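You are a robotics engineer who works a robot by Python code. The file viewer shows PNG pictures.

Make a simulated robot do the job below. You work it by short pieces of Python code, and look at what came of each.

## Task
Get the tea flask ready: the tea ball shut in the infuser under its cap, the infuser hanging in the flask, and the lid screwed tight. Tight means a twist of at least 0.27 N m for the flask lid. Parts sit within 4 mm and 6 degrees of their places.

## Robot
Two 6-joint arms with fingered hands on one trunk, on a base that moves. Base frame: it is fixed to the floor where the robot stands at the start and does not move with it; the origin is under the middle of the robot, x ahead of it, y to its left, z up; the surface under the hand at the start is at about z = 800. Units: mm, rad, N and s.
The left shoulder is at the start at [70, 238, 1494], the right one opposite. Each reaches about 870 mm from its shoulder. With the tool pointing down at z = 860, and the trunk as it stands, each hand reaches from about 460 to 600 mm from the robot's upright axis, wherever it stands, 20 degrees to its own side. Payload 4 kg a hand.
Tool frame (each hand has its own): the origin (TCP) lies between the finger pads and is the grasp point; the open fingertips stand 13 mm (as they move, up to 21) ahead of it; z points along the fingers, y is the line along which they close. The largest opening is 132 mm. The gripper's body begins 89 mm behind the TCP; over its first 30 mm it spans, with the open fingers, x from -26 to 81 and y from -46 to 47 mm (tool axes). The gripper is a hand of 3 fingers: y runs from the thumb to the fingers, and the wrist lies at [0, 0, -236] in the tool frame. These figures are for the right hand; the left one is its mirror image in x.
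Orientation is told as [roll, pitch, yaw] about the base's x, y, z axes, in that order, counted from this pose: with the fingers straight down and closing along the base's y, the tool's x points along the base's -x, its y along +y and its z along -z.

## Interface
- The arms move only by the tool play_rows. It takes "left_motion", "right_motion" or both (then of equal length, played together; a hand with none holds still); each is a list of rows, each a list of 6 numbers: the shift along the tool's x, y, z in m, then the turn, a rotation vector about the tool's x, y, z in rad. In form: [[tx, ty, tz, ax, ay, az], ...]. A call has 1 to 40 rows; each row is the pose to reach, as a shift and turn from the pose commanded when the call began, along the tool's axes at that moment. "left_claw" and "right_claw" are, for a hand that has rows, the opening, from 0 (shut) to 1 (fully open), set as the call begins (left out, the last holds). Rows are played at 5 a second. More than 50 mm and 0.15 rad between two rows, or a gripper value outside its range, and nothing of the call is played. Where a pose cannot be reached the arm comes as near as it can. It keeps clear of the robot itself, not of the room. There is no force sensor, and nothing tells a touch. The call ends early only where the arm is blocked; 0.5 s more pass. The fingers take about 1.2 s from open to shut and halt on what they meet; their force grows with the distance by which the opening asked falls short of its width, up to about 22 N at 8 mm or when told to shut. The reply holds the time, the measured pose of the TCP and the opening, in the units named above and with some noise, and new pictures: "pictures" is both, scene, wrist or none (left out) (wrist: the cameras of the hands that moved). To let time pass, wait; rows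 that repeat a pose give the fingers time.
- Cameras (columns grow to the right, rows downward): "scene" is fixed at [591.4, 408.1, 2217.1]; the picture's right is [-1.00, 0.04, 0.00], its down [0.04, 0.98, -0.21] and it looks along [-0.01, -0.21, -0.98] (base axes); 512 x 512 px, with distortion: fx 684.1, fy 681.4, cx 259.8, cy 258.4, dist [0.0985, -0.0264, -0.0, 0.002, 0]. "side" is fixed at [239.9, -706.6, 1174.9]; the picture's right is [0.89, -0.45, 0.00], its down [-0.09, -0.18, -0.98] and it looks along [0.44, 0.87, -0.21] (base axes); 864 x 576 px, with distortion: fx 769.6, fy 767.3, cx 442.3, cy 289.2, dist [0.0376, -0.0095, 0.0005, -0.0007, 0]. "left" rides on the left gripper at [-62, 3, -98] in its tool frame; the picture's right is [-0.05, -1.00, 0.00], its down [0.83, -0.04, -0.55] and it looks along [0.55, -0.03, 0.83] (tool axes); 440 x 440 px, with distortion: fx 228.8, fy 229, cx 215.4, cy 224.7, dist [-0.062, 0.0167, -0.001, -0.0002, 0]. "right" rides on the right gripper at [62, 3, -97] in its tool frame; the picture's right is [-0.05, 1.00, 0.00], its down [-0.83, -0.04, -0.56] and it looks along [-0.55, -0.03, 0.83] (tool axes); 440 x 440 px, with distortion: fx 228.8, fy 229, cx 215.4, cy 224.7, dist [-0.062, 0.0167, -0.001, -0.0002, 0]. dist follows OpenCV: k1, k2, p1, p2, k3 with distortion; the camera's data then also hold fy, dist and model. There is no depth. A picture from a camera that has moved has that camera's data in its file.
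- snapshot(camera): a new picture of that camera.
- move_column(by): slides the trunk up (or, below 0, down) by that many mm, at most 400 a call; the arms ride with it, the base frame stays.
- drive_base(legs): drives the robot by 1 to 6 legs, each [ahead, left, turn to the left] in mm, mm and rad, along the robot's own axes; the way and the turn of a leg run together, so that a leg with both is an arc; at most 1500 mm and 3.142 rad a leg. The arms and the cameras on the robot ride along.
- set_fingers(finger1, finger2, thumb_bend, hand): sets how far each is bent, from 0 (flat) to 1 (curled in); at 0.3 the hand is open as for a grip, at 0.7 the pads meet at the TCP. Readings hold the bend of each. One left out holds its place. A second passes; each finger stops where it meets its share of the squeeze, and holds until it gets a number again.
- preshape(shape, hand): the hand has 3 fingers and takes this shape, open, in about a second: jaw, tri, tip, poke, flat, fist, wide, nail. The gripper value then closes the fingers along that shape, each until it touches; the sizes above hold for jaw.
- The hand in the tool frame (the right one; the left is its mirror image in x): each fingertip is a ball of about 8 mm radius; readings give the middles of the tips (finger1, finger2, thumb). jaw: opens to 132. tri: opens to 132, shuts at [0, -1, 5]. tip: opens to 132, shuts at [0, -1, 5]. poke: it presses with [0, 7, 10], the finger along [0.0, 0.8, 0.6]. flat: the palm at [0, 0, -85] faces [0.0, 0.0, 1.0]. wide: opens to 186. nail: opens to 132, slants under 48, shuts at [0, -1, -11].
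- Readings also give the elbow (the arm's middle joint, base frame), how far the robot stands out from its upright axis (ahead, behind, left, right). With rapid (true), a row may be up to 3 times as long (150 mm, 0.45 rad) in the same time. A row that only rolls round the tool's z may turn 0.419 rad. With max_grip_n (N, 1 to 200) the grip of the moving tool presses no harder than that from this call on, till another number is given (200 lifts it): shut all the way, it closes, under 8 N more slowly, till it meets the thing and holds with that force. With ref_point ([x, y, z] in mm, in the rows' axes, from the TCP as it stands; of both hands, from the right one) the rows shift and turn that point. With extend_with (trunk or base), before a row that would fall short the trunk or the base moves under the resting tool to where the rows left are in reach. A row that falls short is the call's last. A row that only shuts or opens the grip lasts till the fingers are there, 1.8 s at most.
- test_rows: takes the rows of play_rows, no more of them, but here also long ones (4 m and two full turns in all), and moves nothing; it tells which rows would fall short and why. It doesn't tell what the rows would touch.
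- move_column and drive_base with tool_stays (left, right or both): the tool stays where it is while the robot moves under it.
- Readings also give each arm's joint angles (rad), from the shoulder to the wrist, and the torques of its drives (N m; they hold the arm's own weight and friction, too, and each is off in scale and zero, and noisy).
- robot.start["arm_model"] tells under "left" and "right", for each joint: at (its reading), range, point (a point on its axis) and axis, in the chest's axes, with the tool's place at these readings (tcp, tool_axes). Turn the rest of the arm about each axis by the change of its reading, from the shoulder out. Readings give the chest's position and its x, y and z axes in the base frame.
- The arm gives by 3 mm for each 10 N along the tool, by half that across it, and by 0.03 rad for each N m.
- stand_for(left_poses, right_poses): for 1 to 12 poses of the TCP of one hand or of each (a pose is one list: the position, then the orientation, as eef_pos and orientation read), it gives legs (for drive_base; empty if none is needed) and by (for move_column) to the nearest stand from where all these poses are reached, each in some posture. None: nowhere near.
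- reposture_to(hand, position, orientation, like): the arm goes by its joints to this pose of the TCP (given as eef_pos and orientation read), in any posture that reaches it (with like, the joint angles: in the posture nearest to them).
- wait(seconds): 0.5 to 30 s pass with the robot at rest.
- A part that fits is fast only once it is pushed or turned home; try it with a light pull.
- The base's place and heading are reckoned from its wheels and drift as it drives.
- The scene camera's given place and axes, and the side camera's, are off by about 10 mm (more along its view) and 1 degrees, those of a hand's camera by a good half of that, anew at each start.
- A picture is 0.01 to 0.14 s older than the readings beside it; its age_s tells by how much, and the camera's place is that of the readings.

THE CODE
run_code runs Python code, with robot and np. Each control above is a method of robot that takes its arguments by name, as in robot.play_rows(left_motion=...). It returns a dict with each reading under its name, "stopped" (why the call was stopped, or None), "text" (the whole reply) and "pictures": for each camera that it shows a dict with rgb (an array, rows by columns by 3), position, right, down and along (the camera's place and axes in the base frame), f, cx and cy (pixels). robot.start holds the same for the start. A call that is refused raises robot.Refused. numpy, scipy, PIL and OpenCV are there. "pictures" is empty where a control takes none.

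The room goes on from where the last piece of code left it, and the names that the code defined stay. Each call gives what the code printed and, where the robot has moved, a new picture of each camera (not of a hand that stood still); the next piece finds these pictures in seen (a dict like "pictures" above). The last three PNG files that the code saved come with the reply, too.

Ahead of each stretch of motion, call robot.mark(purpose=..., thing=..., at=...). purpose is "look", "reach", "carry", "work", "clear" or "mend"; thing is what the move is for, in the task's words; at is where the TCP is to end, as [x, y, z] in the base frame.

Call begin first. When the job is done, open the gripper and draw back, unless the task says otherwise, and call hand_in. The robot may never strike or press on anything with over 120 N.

Request:
begin()

```text
The code runs in /workdir/runs/start0.
t: 0.0
left_eef_pos: [519.5, 342.0, 1059.9]
left_orientation: [0.001, 0.001, 0.001]
left_grip_width: 132.0
left_shape: jaw
left_bend: [0.3, 0.3, 0.3]
left_fingertips: [[-12.4, 73.2, 4.4], [12.3, 73.7, 4.8], [0.1, -74.2, 4.0]]
left_joint angles: [0.372, 0.288, 0.0, 1.543, 0.284, -1.913, 1.562]
left_joint torques: [12.49, 3.62, 0.03, 5.54, -0.04, 0.03, 0.05]
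left_elbow: [210.1, 328.0, 1221.9]
right_eef_pos: [604.5, -140.9, 1146.9]
right_orientation: [0.0, 0.001, -0.002]
right_grip_width: 132.0
right_shape: jaw
right_bend: [0.3, 0.3, 0.3]
right_fingertips: [[12.1, 74.3, 5.3], [-12.0, 73.4, 5.1], [0.1, -75.1, 3.9]]
right_joint angles: [0.735, -0.216, 0.0, 1.251, -0.176, -1.99, -1.496]
right_joint torques: [16.24, -3.15, -0.45, 5.27, 0.03, -0.13, -0.09]
right_elbow: [304.5, -169.7, 1280.7]
trunk travel left (down, up): [-940.0, 0.0]
robot x, y, heading: [-3.2, 4.7, 0.0]
stands out: [646.0, 235.0, 424.0, 302.0]
chest position: [3.6, 1.6, 1493.5]
chest axes: [[1.0, 0.0, -0.003], [0.0, 1.0, -0.0007], [0.003, 0.0007, 1.0]]
at 0 s; pictures: scene, right, left, side
```

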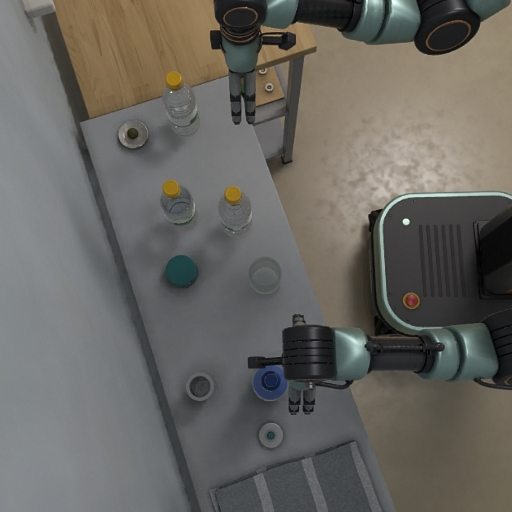

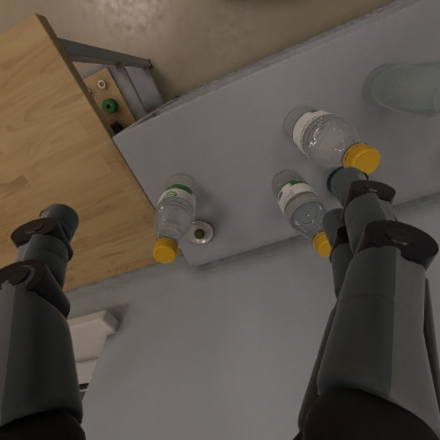

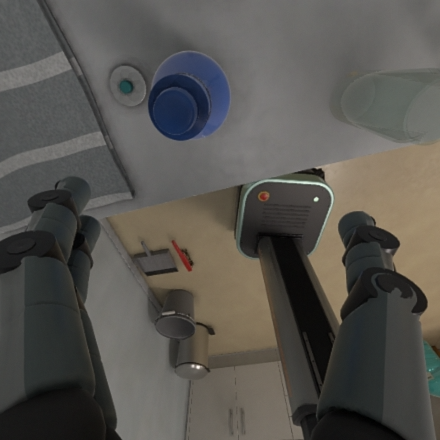

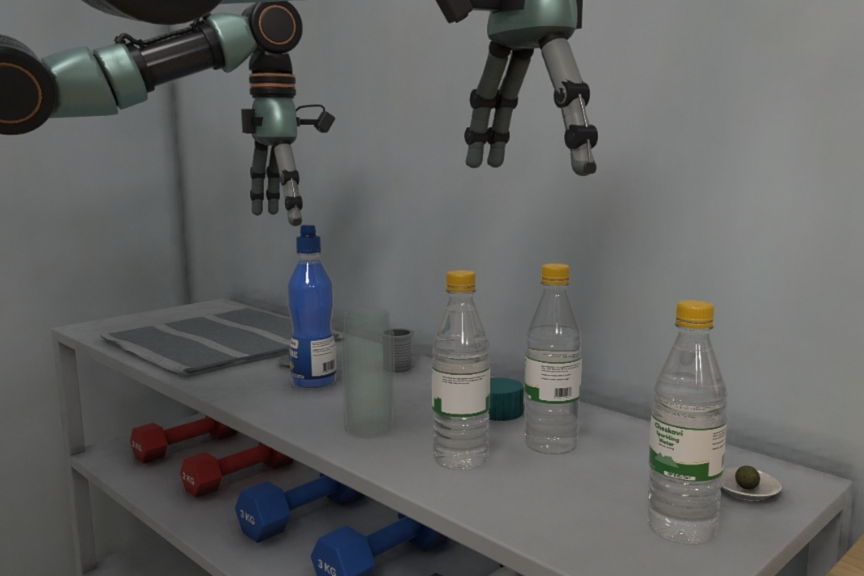

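```python
import numpy as np, cv2, json
from PIL import Image
print(robot.start.keys())
P0=robot.start['pictures']
for k,v in P0.items():
    print(k,{a:(b if a!='rgb' else b.shape) for a,b in v.items()})
print(json.dumps(robot.start['arm_model'],default=lambda o:o.tolist()))
def crop(rgb,box,s,name):
    im=Image.fromarray(rgb).crop(box); im=im.resize((im.width*s,im.height*s),Image.BICUBIC); im.save(name)
crop(P0['scene']['rgb'],(100,230,320,470),4,'a.png')
crop(P0['side']['rgb'],(260,210,600,480),3,'b.png')
crop(P0['left']['rgb'],(80,30,440,180),3,'c.png')
```

```text
dict_keys(['stopped', 'text', 't', 'left_eef_pos', 'left_orientation', 'left_grip_width', 'left_shape', 'left_bend', 'left_fingertips', 'left_joint angles', 'left_joint torques', 'left_elbow', 'right_eef_pos', 'right_orientation', 'right_grip_width', 'right_shape', 'right_bend', 'right_fingertips', 'right_joint angles', 'right_joint torques', 'right_elbow', 'trunk travel left (down, up)', 'robot x, y, heading', 'stands out', 'chest position', 'chest axes', 'pictures', 'arm_model'])
scene {'position': array([ 591.4,  408.1, 2217.1]), 'right': array([-0.9992,  0.0396,  0.    ]), 'down': array([ 0.0387,  0.9768, -0.2106]), 'along': array([-0.0083, -0.2105, -0.9776]), 'f': 684.1, 'cx': 259.8, 'cy': 258.4, 'fy': 681.4, 'dist': array([ 0.0985, -0.0264, -0.    ,  0.002 ,  0.    ]), 'model': 'radial', 'age_s': 0.036, 'rgb': (512, 512, 3)}
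right {'position': array([ 541.9, -136.7, 1243.9]), 'right': array([ 5.440e-02,  9.985e-01, -1.000e-04]), 'down': array([ 0.8311, -0.0452,  0.5543]), 'along': array([ 0.5534, -0.0301, -0.8323]), 'f': 228.8, 'cx': 215.4, 'cy': 224.7, 'fy': 229.0, 'dist': array([-0.062 ,  0.0167, -0.001 , -0.0002,  0.    ]), 'model': 'radial', 'age_s': 0.036, 'rgb': (440, 440, 3)}
left {'position': array([ 583.4,  343.8, 1155.7]), 'right': array([ 5.120e-02, -9.987e-01,  3.000e-04]), 'down': array([-0.8306, -0.0423,  0.5553]), 'along': array([-0.5546, -0.0287, -0.8317]), 'f': 228.8, 'cx': 215.4, 'cy': 224.7, 'fy': 229.0, 'dist': array([-0.062 ,  0.0167, -0.001 , -0.0002,  0.    ]), 'model': 'radial', 'age_s': 0.049, 'rgb': (440, 440, 3)}
side {'position': array([ 239.9, -706.6, 1174.9]), 'right': array([ 0.8923, -0.4514,  0.    ]), 'down': array([-0.0926, -0.1831, -0.9787]), 'along': array([ 0.4418,  0.8733, -0.2052]), 'f': 769.6, 'cx': 442.3, 'cy': 289.2, 'fy': 767.3, 'dist': array([ 0.0376, -0.0095,  0.0005, -0.0007,  0.    ]), 'model': 'radial', 'age_s': 0.052, 'rgb': (576, 864, 3)}
{"left": {"at": [0.37158, 0.28815, 0.0, 1.54252, 0.28501, -1.91323, 1.56207], "range": [[-1.15192, 2.96706], [-0.40143, 2.56563], [0.0, 0.0], [0.03491, 2.51327], [-2.86234, 2.86234], [-2.00713, 2.00713], [-3.00197, 3.00197]], "point": [[65.5, 166.8, 0.8], [65.5, 236.6, 0.8], [99.2, 264.0, -85.0], [205.8, 327.9, -274.2], [310.4, 337.2, -266.8], [512.1, 338.9, -193.8], [512.3, 338.9, -248.8]], "axis": [[0.0, -1.0, -0.0007], [0.9306, -0.0003, 0.3659], [0.0, 0.0, 0.0], [0.104, -0.9586, -0.2651], [-0.9402, -0.0078, -0.3405], [0.0086, -1.0, -0.0008], [-0.005, -0.0008, 1.0]], "slides": [false, false, false, false, false, false, false], "tcp": [513.2, 339.1, -430.1], "tool_axes": [[-1.0, 0.0002, -0.005], [0.0002, 1.0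, 0.0008], [0.005, 0.0008, -1.0]]}, "right": {"at": [0.73496, -0.21694, 0.0, 1.2507, -0.17541, -1.98985, -1.49522], "range": [[-1.15192, 2.96706], [-0.40143, 2.56563], [0.0, 0.0], [0.03491, 2.51327], [-2.86234, 2.86234], [-2.00713, 2.00713], [-3.00197, 3.00197]], "point": [[65.5, -168.9, 0.5], [65.5, -238.7, 0.5], [128.6, -218.0, -69.0], [298.2, -169.6, -210.9], [401.7, -156.6, -196.2], [596.6, -142.2, -108.0], [596.9, -142.1, -163.0]], "axis": [[0.0, -1.0, -0.0007], [-0.7398, 0.0005, -0.6728], [0.0, 0.0, 0.0], [0.1448, -0.9764, -0.1599], [0.909, 0.0674, 0.4114], [0.0744, -0.9972, -0.0008], [0.0048, 0.0012, -1.0]], "slides": [false, false, false, false, false, false, false], "tcp": [597.8, -141.9, -344.3], "tool_axes": [[-1.0, 0.0011, -0.0048], [0.0011, 1.0, 0.0012], [0.0048, 0.0012, -1.0]]}}
at 0 s; pictures: a.png, b.png, c.png
```

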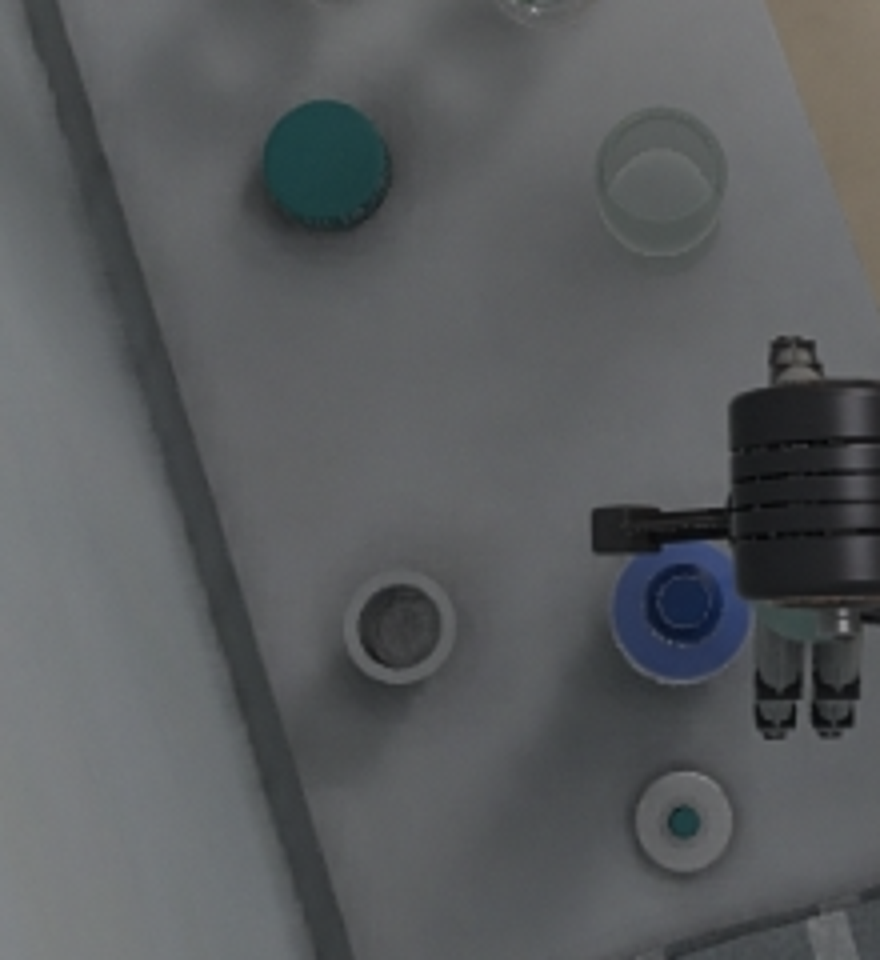

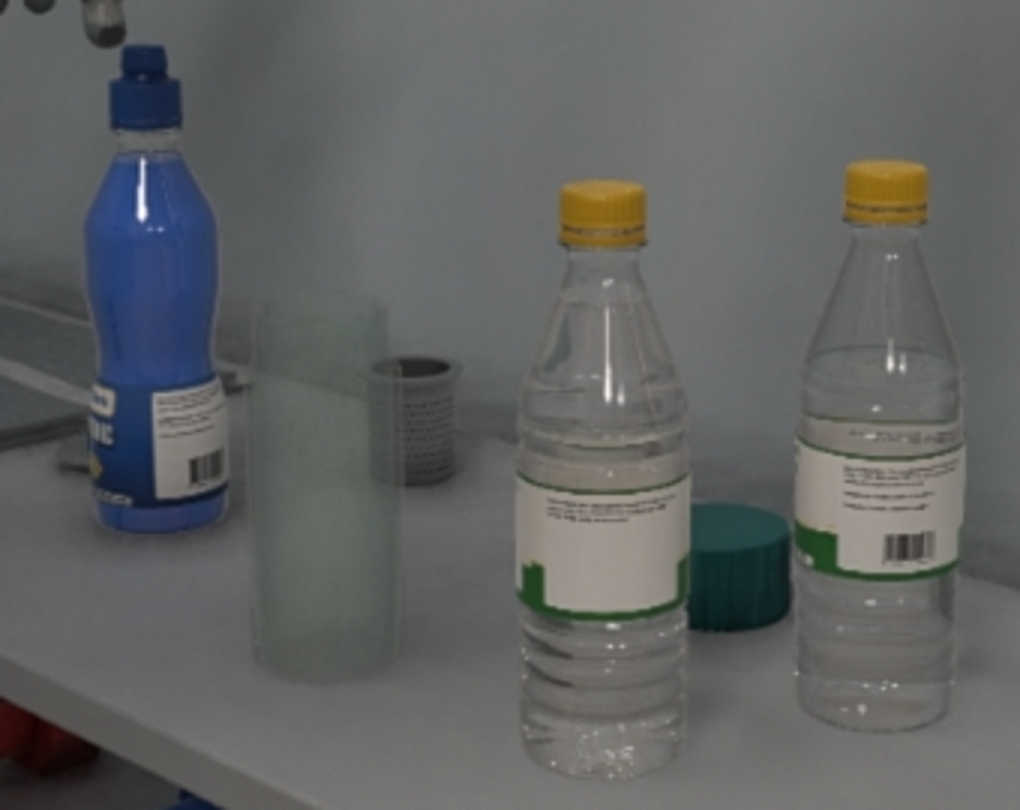

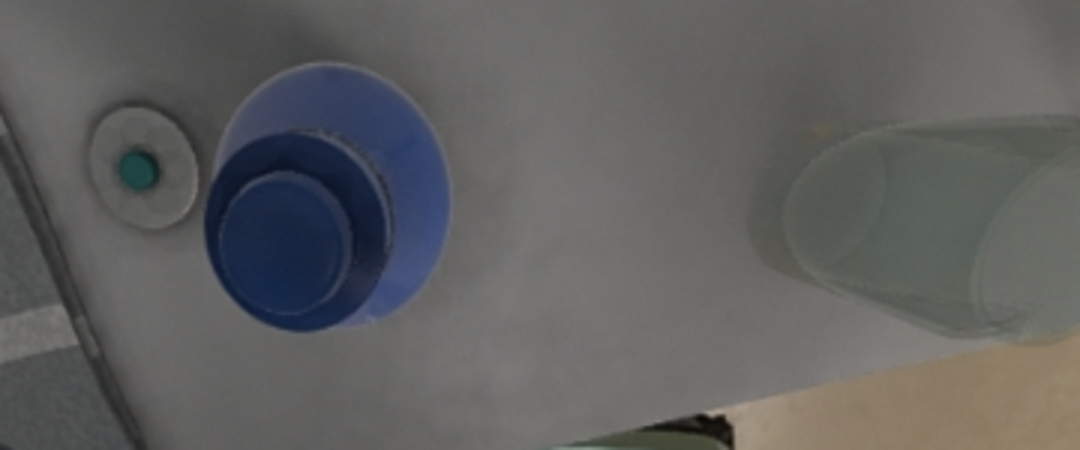

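```python
def K(c): return np.array([[c['f'],0,c['cx']],[0,c.get('fy',c['f']),c['cy']],[0,0,1.]])
def Rm(c): return np.array([c['right'],c['down'],c['along']]).T
def ray(c,uv):
    p=cv2.undistortPoints(np.array([[uv]],float),K(c),np.array(c['dist'],float))[0,0]
    d=Rm(c)@np.array([p[0],p[1],1.]); return np.array(c['position'],float),d/np.linalg.norm(d)
def proj(c,X):
    X=np.atleast_2d(np.array(X,float)); Xc=(X-np.array(c['position']))@Rm(c)
    uv,_=cv2.projectPoints(Xc,np.zeros(3),np.zeros(3),K(c),np.array(c['dist'],float)); return uv[:,0,:].squeeze()
def onz(c,uv,z):
    o,d=ray(c,uv); return o+d*(z-o[2])/d[2]
def tri(*obs):
    A=np.zeros((3,3));b=np.zeros(3);rs=[ray(c,uv) for c,uv in obs]
    for o,d in rs:
        M=np.eye(3)-np.outer(d,d);A+=M;b+=M@o
    X=np.linalg.solve(A,b)
    return X.round(1),[round(float(np.linalg.norm(np.cross(X-o,d))),1) for o,d in rs]
sc,sd,cl,cr=P0['scene'],P0['side'],P0['left'],P0['right']
crop(sc['rgb'],(100,60,280,250),5,'a.png')
crop(cr['rgb'],(140,60,440,280),3,'b.png')
crop(sd['rgb'],(640,280,820,560),4,'c.png')
print('blue top',tri((sc,(271.2,380.5)),(sd,(308,226)),(cl,(175,111.5))))
print('b1',tri((sc,(232.5,194)),(sd,(461,272)),(cr,(363,158))))
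print('b2',tri((sc,(171,187.5)),(sd,(555.5,265)),(cr,(325,245))))
print('b3',tri((sc,(174,78.5)),(sd,(695.5,303)),(cr,(165,251))))
print('ball',tri((sc,(133,133)),(sd,(747,477)),(cr,(199,234))))
print('lid',tri((sc,(181,270.5)),(sd,(503,385))))
print('inf',tri((sc,(200,386.8)),(sd,(397.5,332.5))))
print('capknob',tri((sc,(271,435.5)),(cl,(126.3,87))))
print('flask top',tri((sc,(265.2,273)),(sd,(366.5,311))))
print('flask bot',tri((sc,(265,281)),(sd,(368.5,429)),(cl,(358,99))))
```

```text
blue top (array([ 568. ,  365. , 1036.2]), [3.2, 2.3, 2.7])
b1 (array([ 626. ,   19.7, 1014.8]), [6.0, 7.6, 8.2])
b2 (array([ 739.5,    3.1, 1015.7]), [6.2, 7.6, 7.7])
b3 (array([ 732.7, -211.3, 1018.6]), [6.9, 8.5, 3.3])
ball (array([ 846.5, -187.9,  821.2]), [7.0, 5.3, 2.8])
lid (array([746.7, 128. , 839.7]), [5.1, 5.1])
inf (array([705.4, 367.6, 860.3]), [0.8, 0.8])
capknob (array([567.9, 466. , 795.6]), [3.6, 3.6])
flask top (array([573.2, 163.8, 952.7]), [1.7, 1.7])
flask bot (array([569.2, 149.3, 805. ]), [3.9, 1.3, 3.9])
at 0 s; pictures: a.png, b.png, c.png
```

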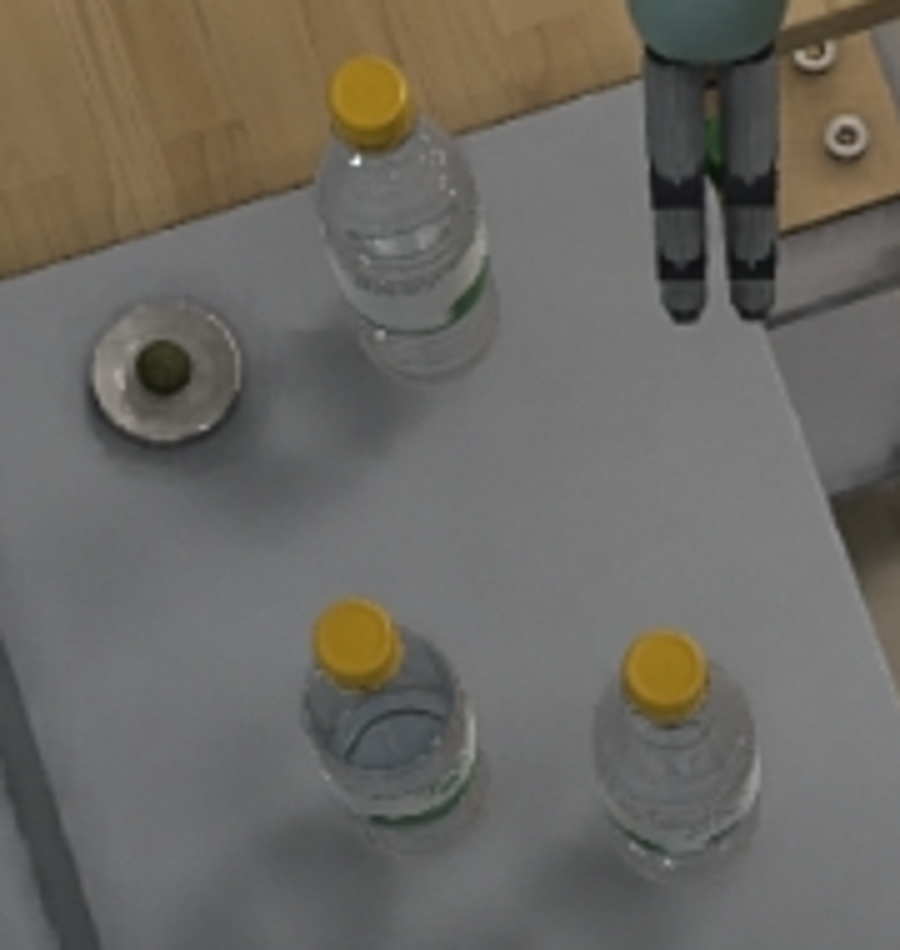

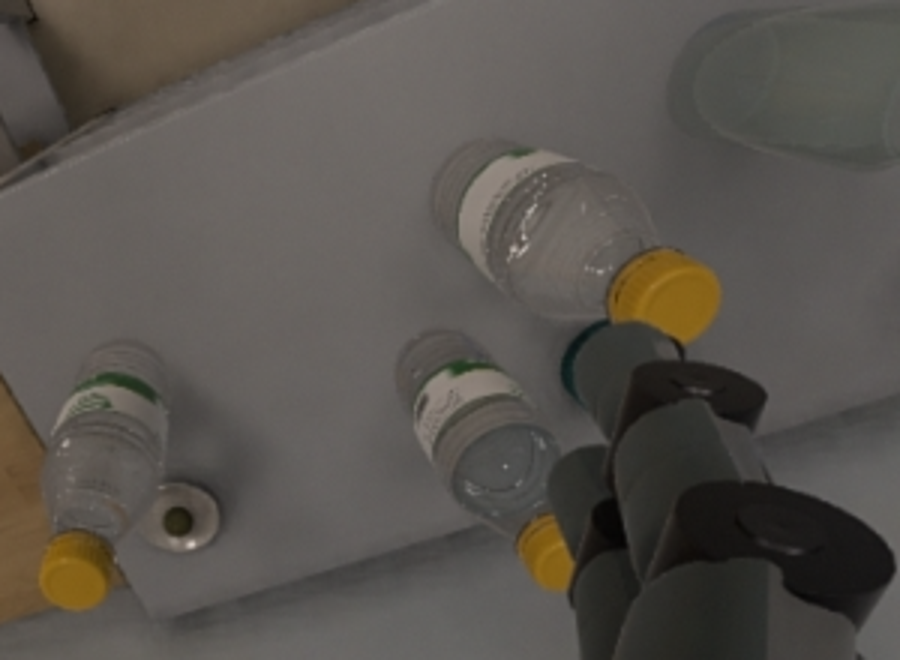

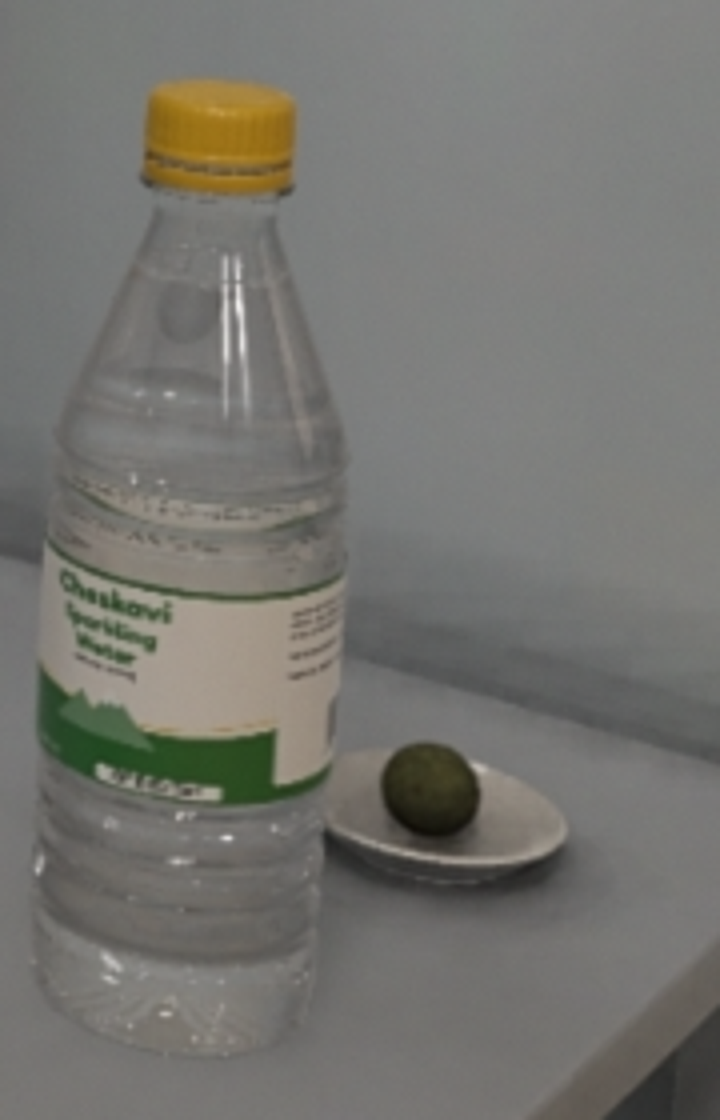

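```python
from scipy.spatial.transform import Rotation as Rot
from PIL import ImageDraw
R0=np.diag([-1.,1,-1])
def Rof(rpy): return Rot.from_euler('xyz',rpy).as_matrix()@R0
def rpyof(R): return Rot.from_matrix(R@R0.T).as_euler('xyz')
r=robot.snapshot(camera='scene'); print(r.keys()); print(r['text'])
def avg(cam,n=6):
    rs=[robot.snapshot(camera=cam) for i in range(n)]
    cs=[r['pictures'][cam] for r in rs]
    c=dict(cs[-1]); c['rgb']=np.mean([x['rgb'].astype(float) for x in cs],0).round().astype(np.uint8)
    for k in ('position','right','down','along'): c[k]=np.mean([x[k] for x in cs],0)
    c['name']=cam
    return c
A0={k:avg(k) for k in ('scene','side','left','right')}
def view(c,box,s,name=None,pts=(),lines=(),gain=None,step=10):
    x0,y0,x1,y1=[int(round(b)) for b in box]
    im=Image.fromarray(c['rgb']).crop((x0,y0,x1,y1))
    if gain:
        a=np.array(im).astype(float); lo,hi=(np.percentile(a,0.5),np.percentile(a,99.5)) if gain is True else gain
        im=Image.fromarray(np.clip((a-lo)/(hi-lo)*255,0,255).astype(np.uint8))
    im=im.resize((im.width*s,im.height*s),Image.BICUBIC); d=ImageDraw.Draw(im)
    T=lambda p:((p[0]-x0+.5)*s-.5,(p[1]-y0+.5)*s-.5)
    for u in range((x0//step+1)*step,x1,step):
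        X=T((u,0))[0]; d.line([(X,0),(X,6)],fill=(255,255,0)); d.text((X-8,7),str(u),fill=(255,255,0))
    for v in range((y0//step+1)*step,y1,step):
        Y=T((0,v))[1]; d.line([(0,Y),(6,Y)],fill=(255,255,0)); d.text((8,Y-5),str(v),fill=(255,255,0))
    for p in pts:
        X,Y=T(p); d.line([(X-4,Y),(X+4,Y)],fill=(255,0,0)); d.line([(X,Y-4),(X,Y+4)],fill=(255,0,0))
    for L in lines:
        for p in L:
            X,Y=T(p); d.ellipse([X-.8,Y-.8,X+.8,Y+.8],fill=(255,60,60))
    if name: im.save(name)
    return im
def sheet(ims,name,cols=2):
    w=max(i.width for i in ims);h=max(i.height for i in ims);rows=(len(ims)+cols-1)//cols
    S=Image.new('RGB',(w*cols,h*rows))
    for k,i in enumerate(ims): S.paste(i,((k%cols)*w,(k//cols)*h))
    S.save(name)
def tips(r,h):
    return np.array(r[h+'_eef_pos'])+np.array(r[h+'_fingertips'])@Rof(r[h+'_orientation']).T
def sphere_outline(c,X,rad,n=36):
    d=np.array(X)-c['position'];D=np.linalg.norm(d);d/=D
    a=np.cross(d,[0.3,0.2,1]);a/=np.linalg.norm(a);b=np.cross(d,a);t=np.linspace(0,2*np.pi,n,endpoint=False)
    rr=rad*np.sqrt(1-(rad/D)**2)
    return proj(c,np.array(X)-d*rad**2/D+rr*(np.outer(np.cos(t),a)+np.outer(np.sin(t),b)))
S0=robot.start
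TL,TR=tips(S0,'left'),tips(S0,'right')
ol=lambda c,T:[sphere_outline(c,x,8) for x in T]
sheet([view(A0['side'],(230,60,350,240),5,lines=ol(A0['side'],TL),gain=True),view(A0['side'],(450,10,610,190),5,lines=ol(A0['side'],TR),gain=True)],'a.png')
sheet([view(A0['scene'],(240,305,340,425),6,lines=ol(A0['scene'],TL),gain=True),view(A0['scene'],(200,0,300,130),6,lines=ol(A0['scene'],TR),gain=True)],'b.png')
sheet([view(A0['left'],(20,160,140,280),5,lines=ol(A0['left'],TL),gain=True),view(A0['left'],(310,170,430,290),5,lines=ol(A0['left'],TL),gain=True),
view(A0['right'],(0,170,120,290),5,lines=ol(A0['right'],TR),gain=True),view(A0['right'],(300,150,420,270),5,lines=ol(A0['right'],TR),gain=True)],'c.png')
```

```text
dict_keys(['stopped', 'text', 'taken', 'pictures'])
taken
at 0 s; pictures: a.png, b.png, c.png
```

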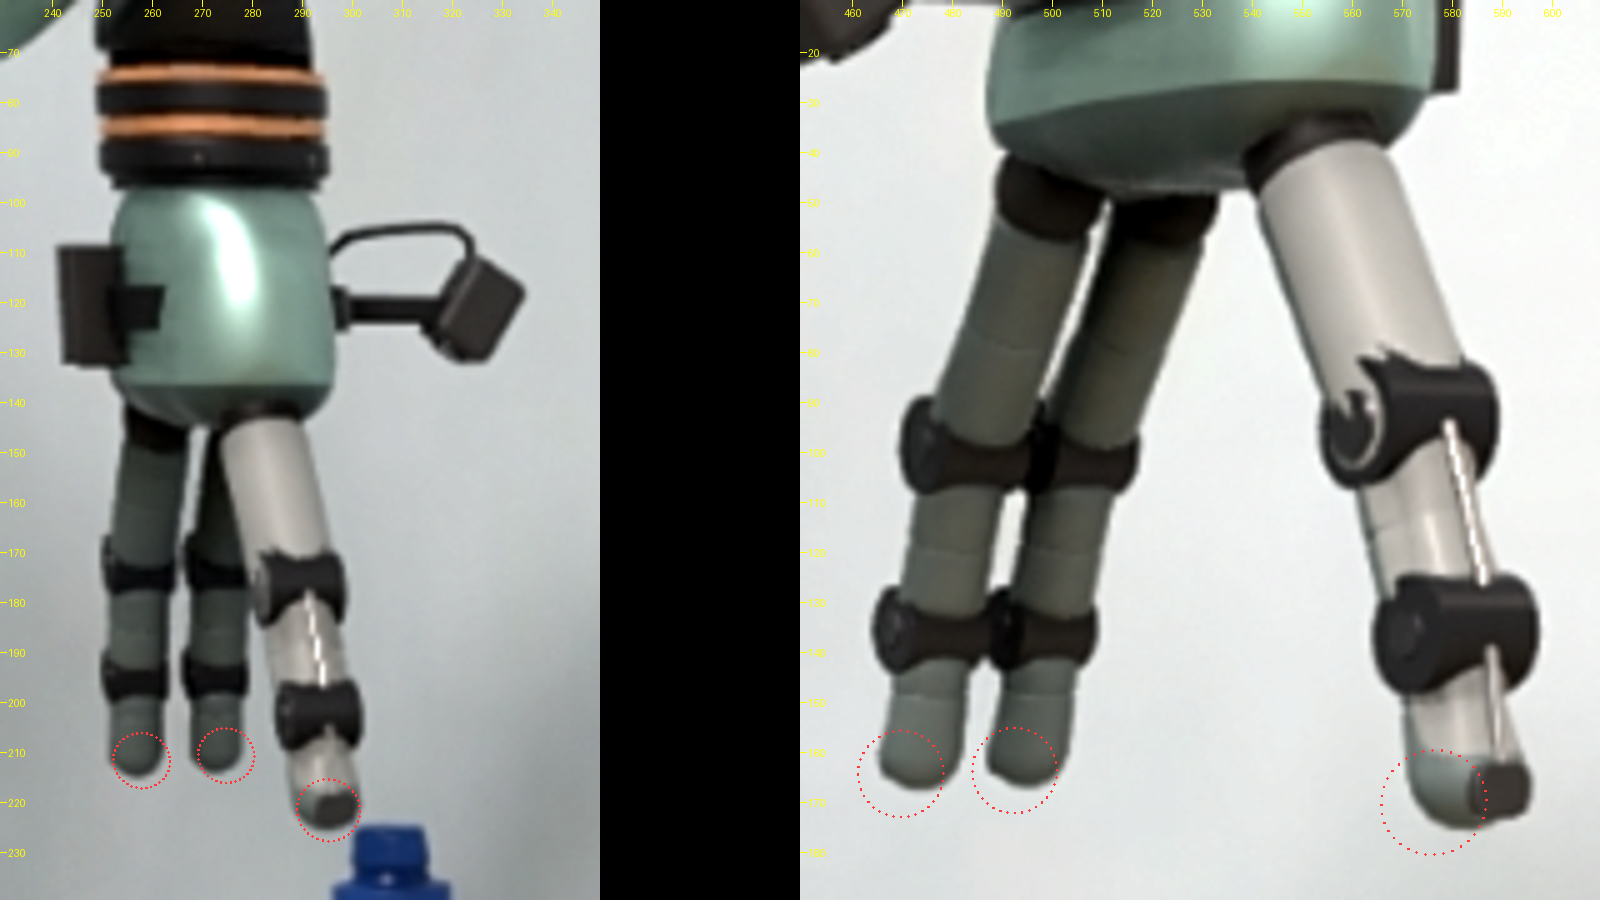

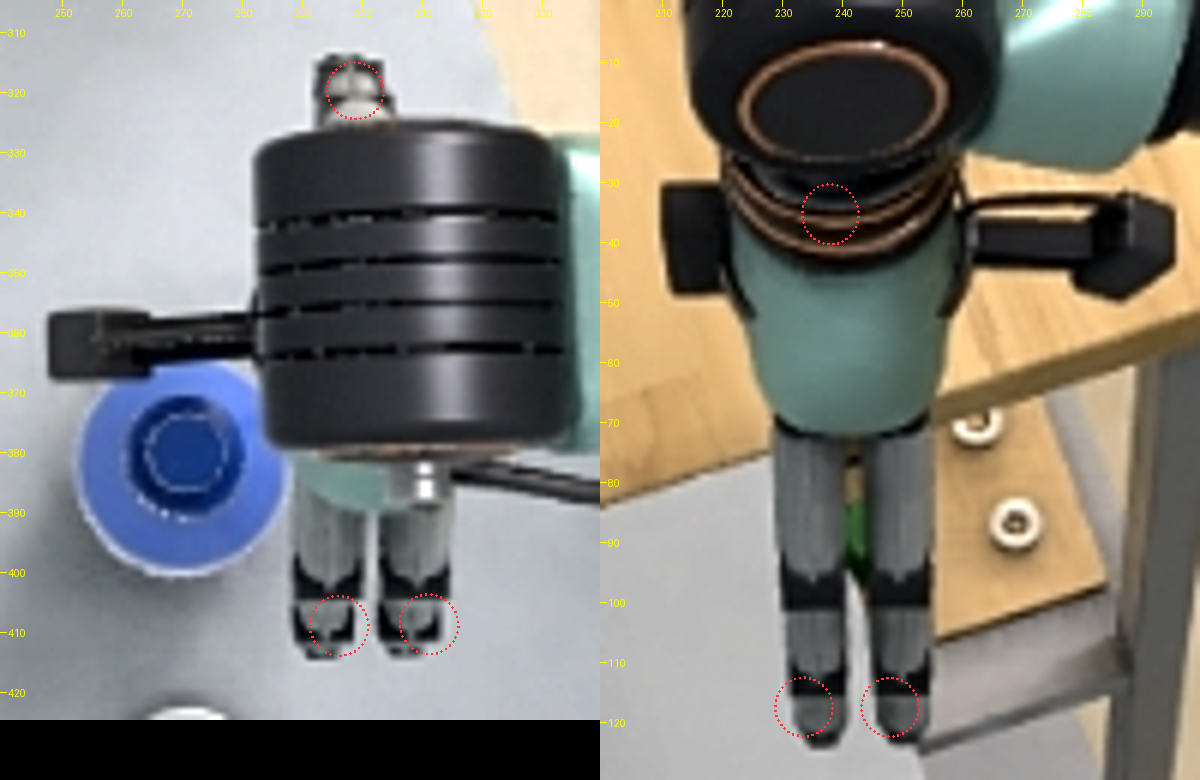

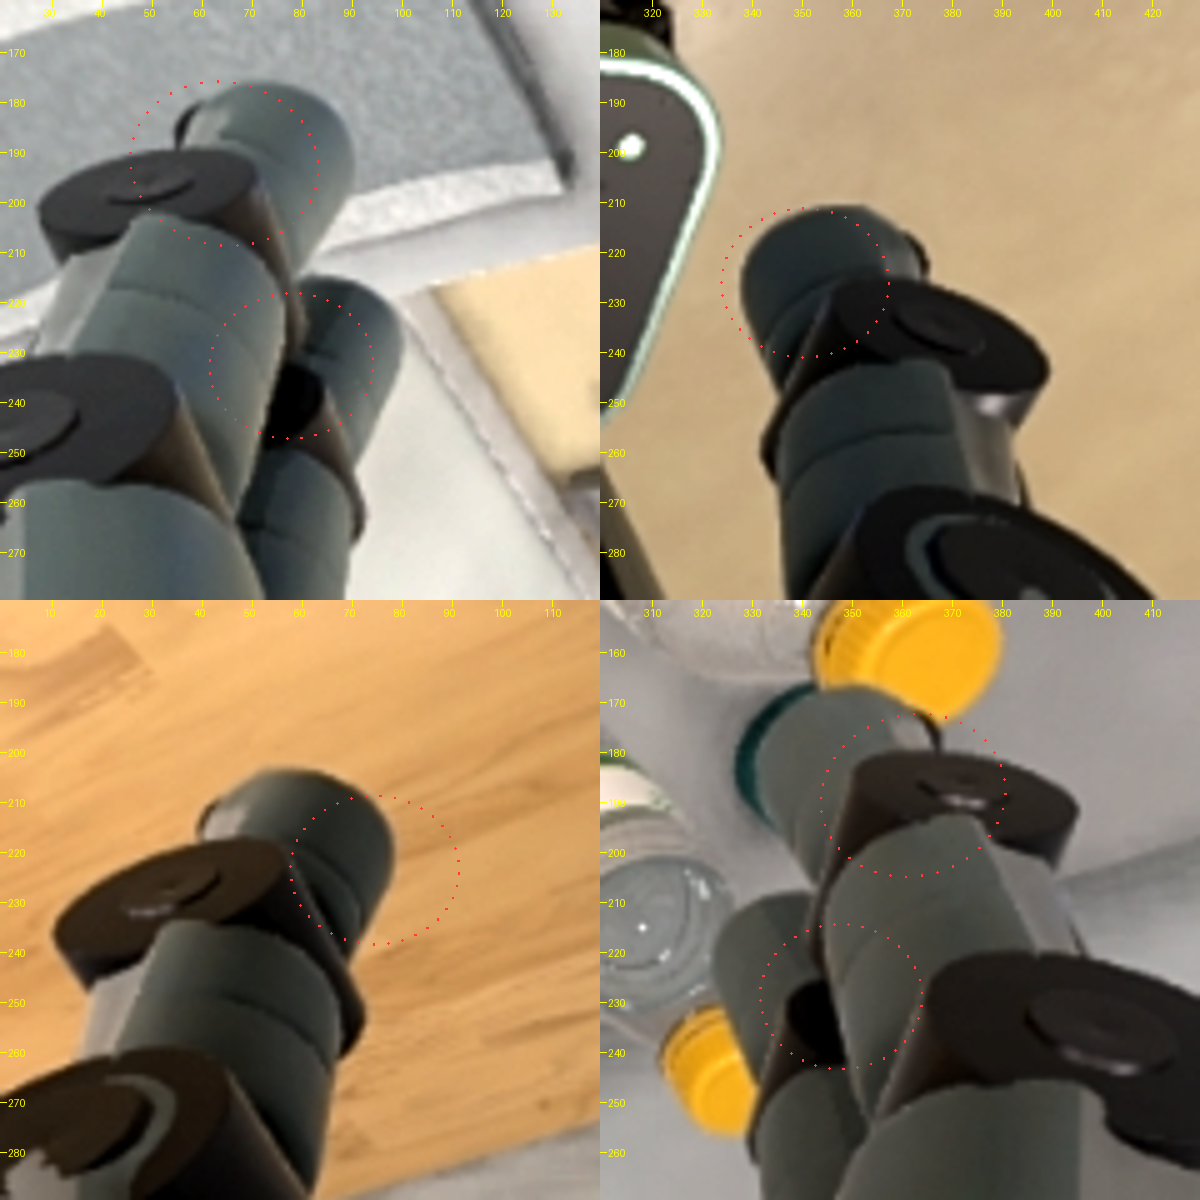

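```python
def spots(c,uvs,name,h=20,s=7,cols=5,gain=True,pts=()):
    sheet([view(c,(u-h,v-h,u+h,v+h),s,gain=gain,pts=pts) for u,v in uvs],name,cols)
spots(A0['scene'],[(174,79),(171,187),(232,193),(133,133),(82,122),(181,271),(265,275),(200,387),(271,435),(271,381),(406,222),(412,300),(357,443),(210,490),(316,48)],'a.png',h=22,s=7)
spots(A0['side'],[(695,310),(555,273),(461,280),(747,480),(850,482),(503,395),(367,318),(397,345),(368,425),(308,236),(185,372),(55,331),(225,300),(290,362),(100,336)],'b.png',h=28,s=6)
sheet([view(A0['right'],(u-22,v-22,u+22,v+22),7,gain=True) for u,v in [(165,250),(325,243),(361,158),(200,233),(192,262),(40,22),(398,88),(114,135)]]+
[view(A0['left'],(u-22,v-22,u+22,v+22),7,gain=True) for u,v in [(127,86),(316,199),(263,196),(134,196),(358,99)]]+[view(A0['left'],(140,76,212,148),4,gain=True)],'c.png',5)
```

```text
at 0 s; pictures: a.png, b.png, c.png
```

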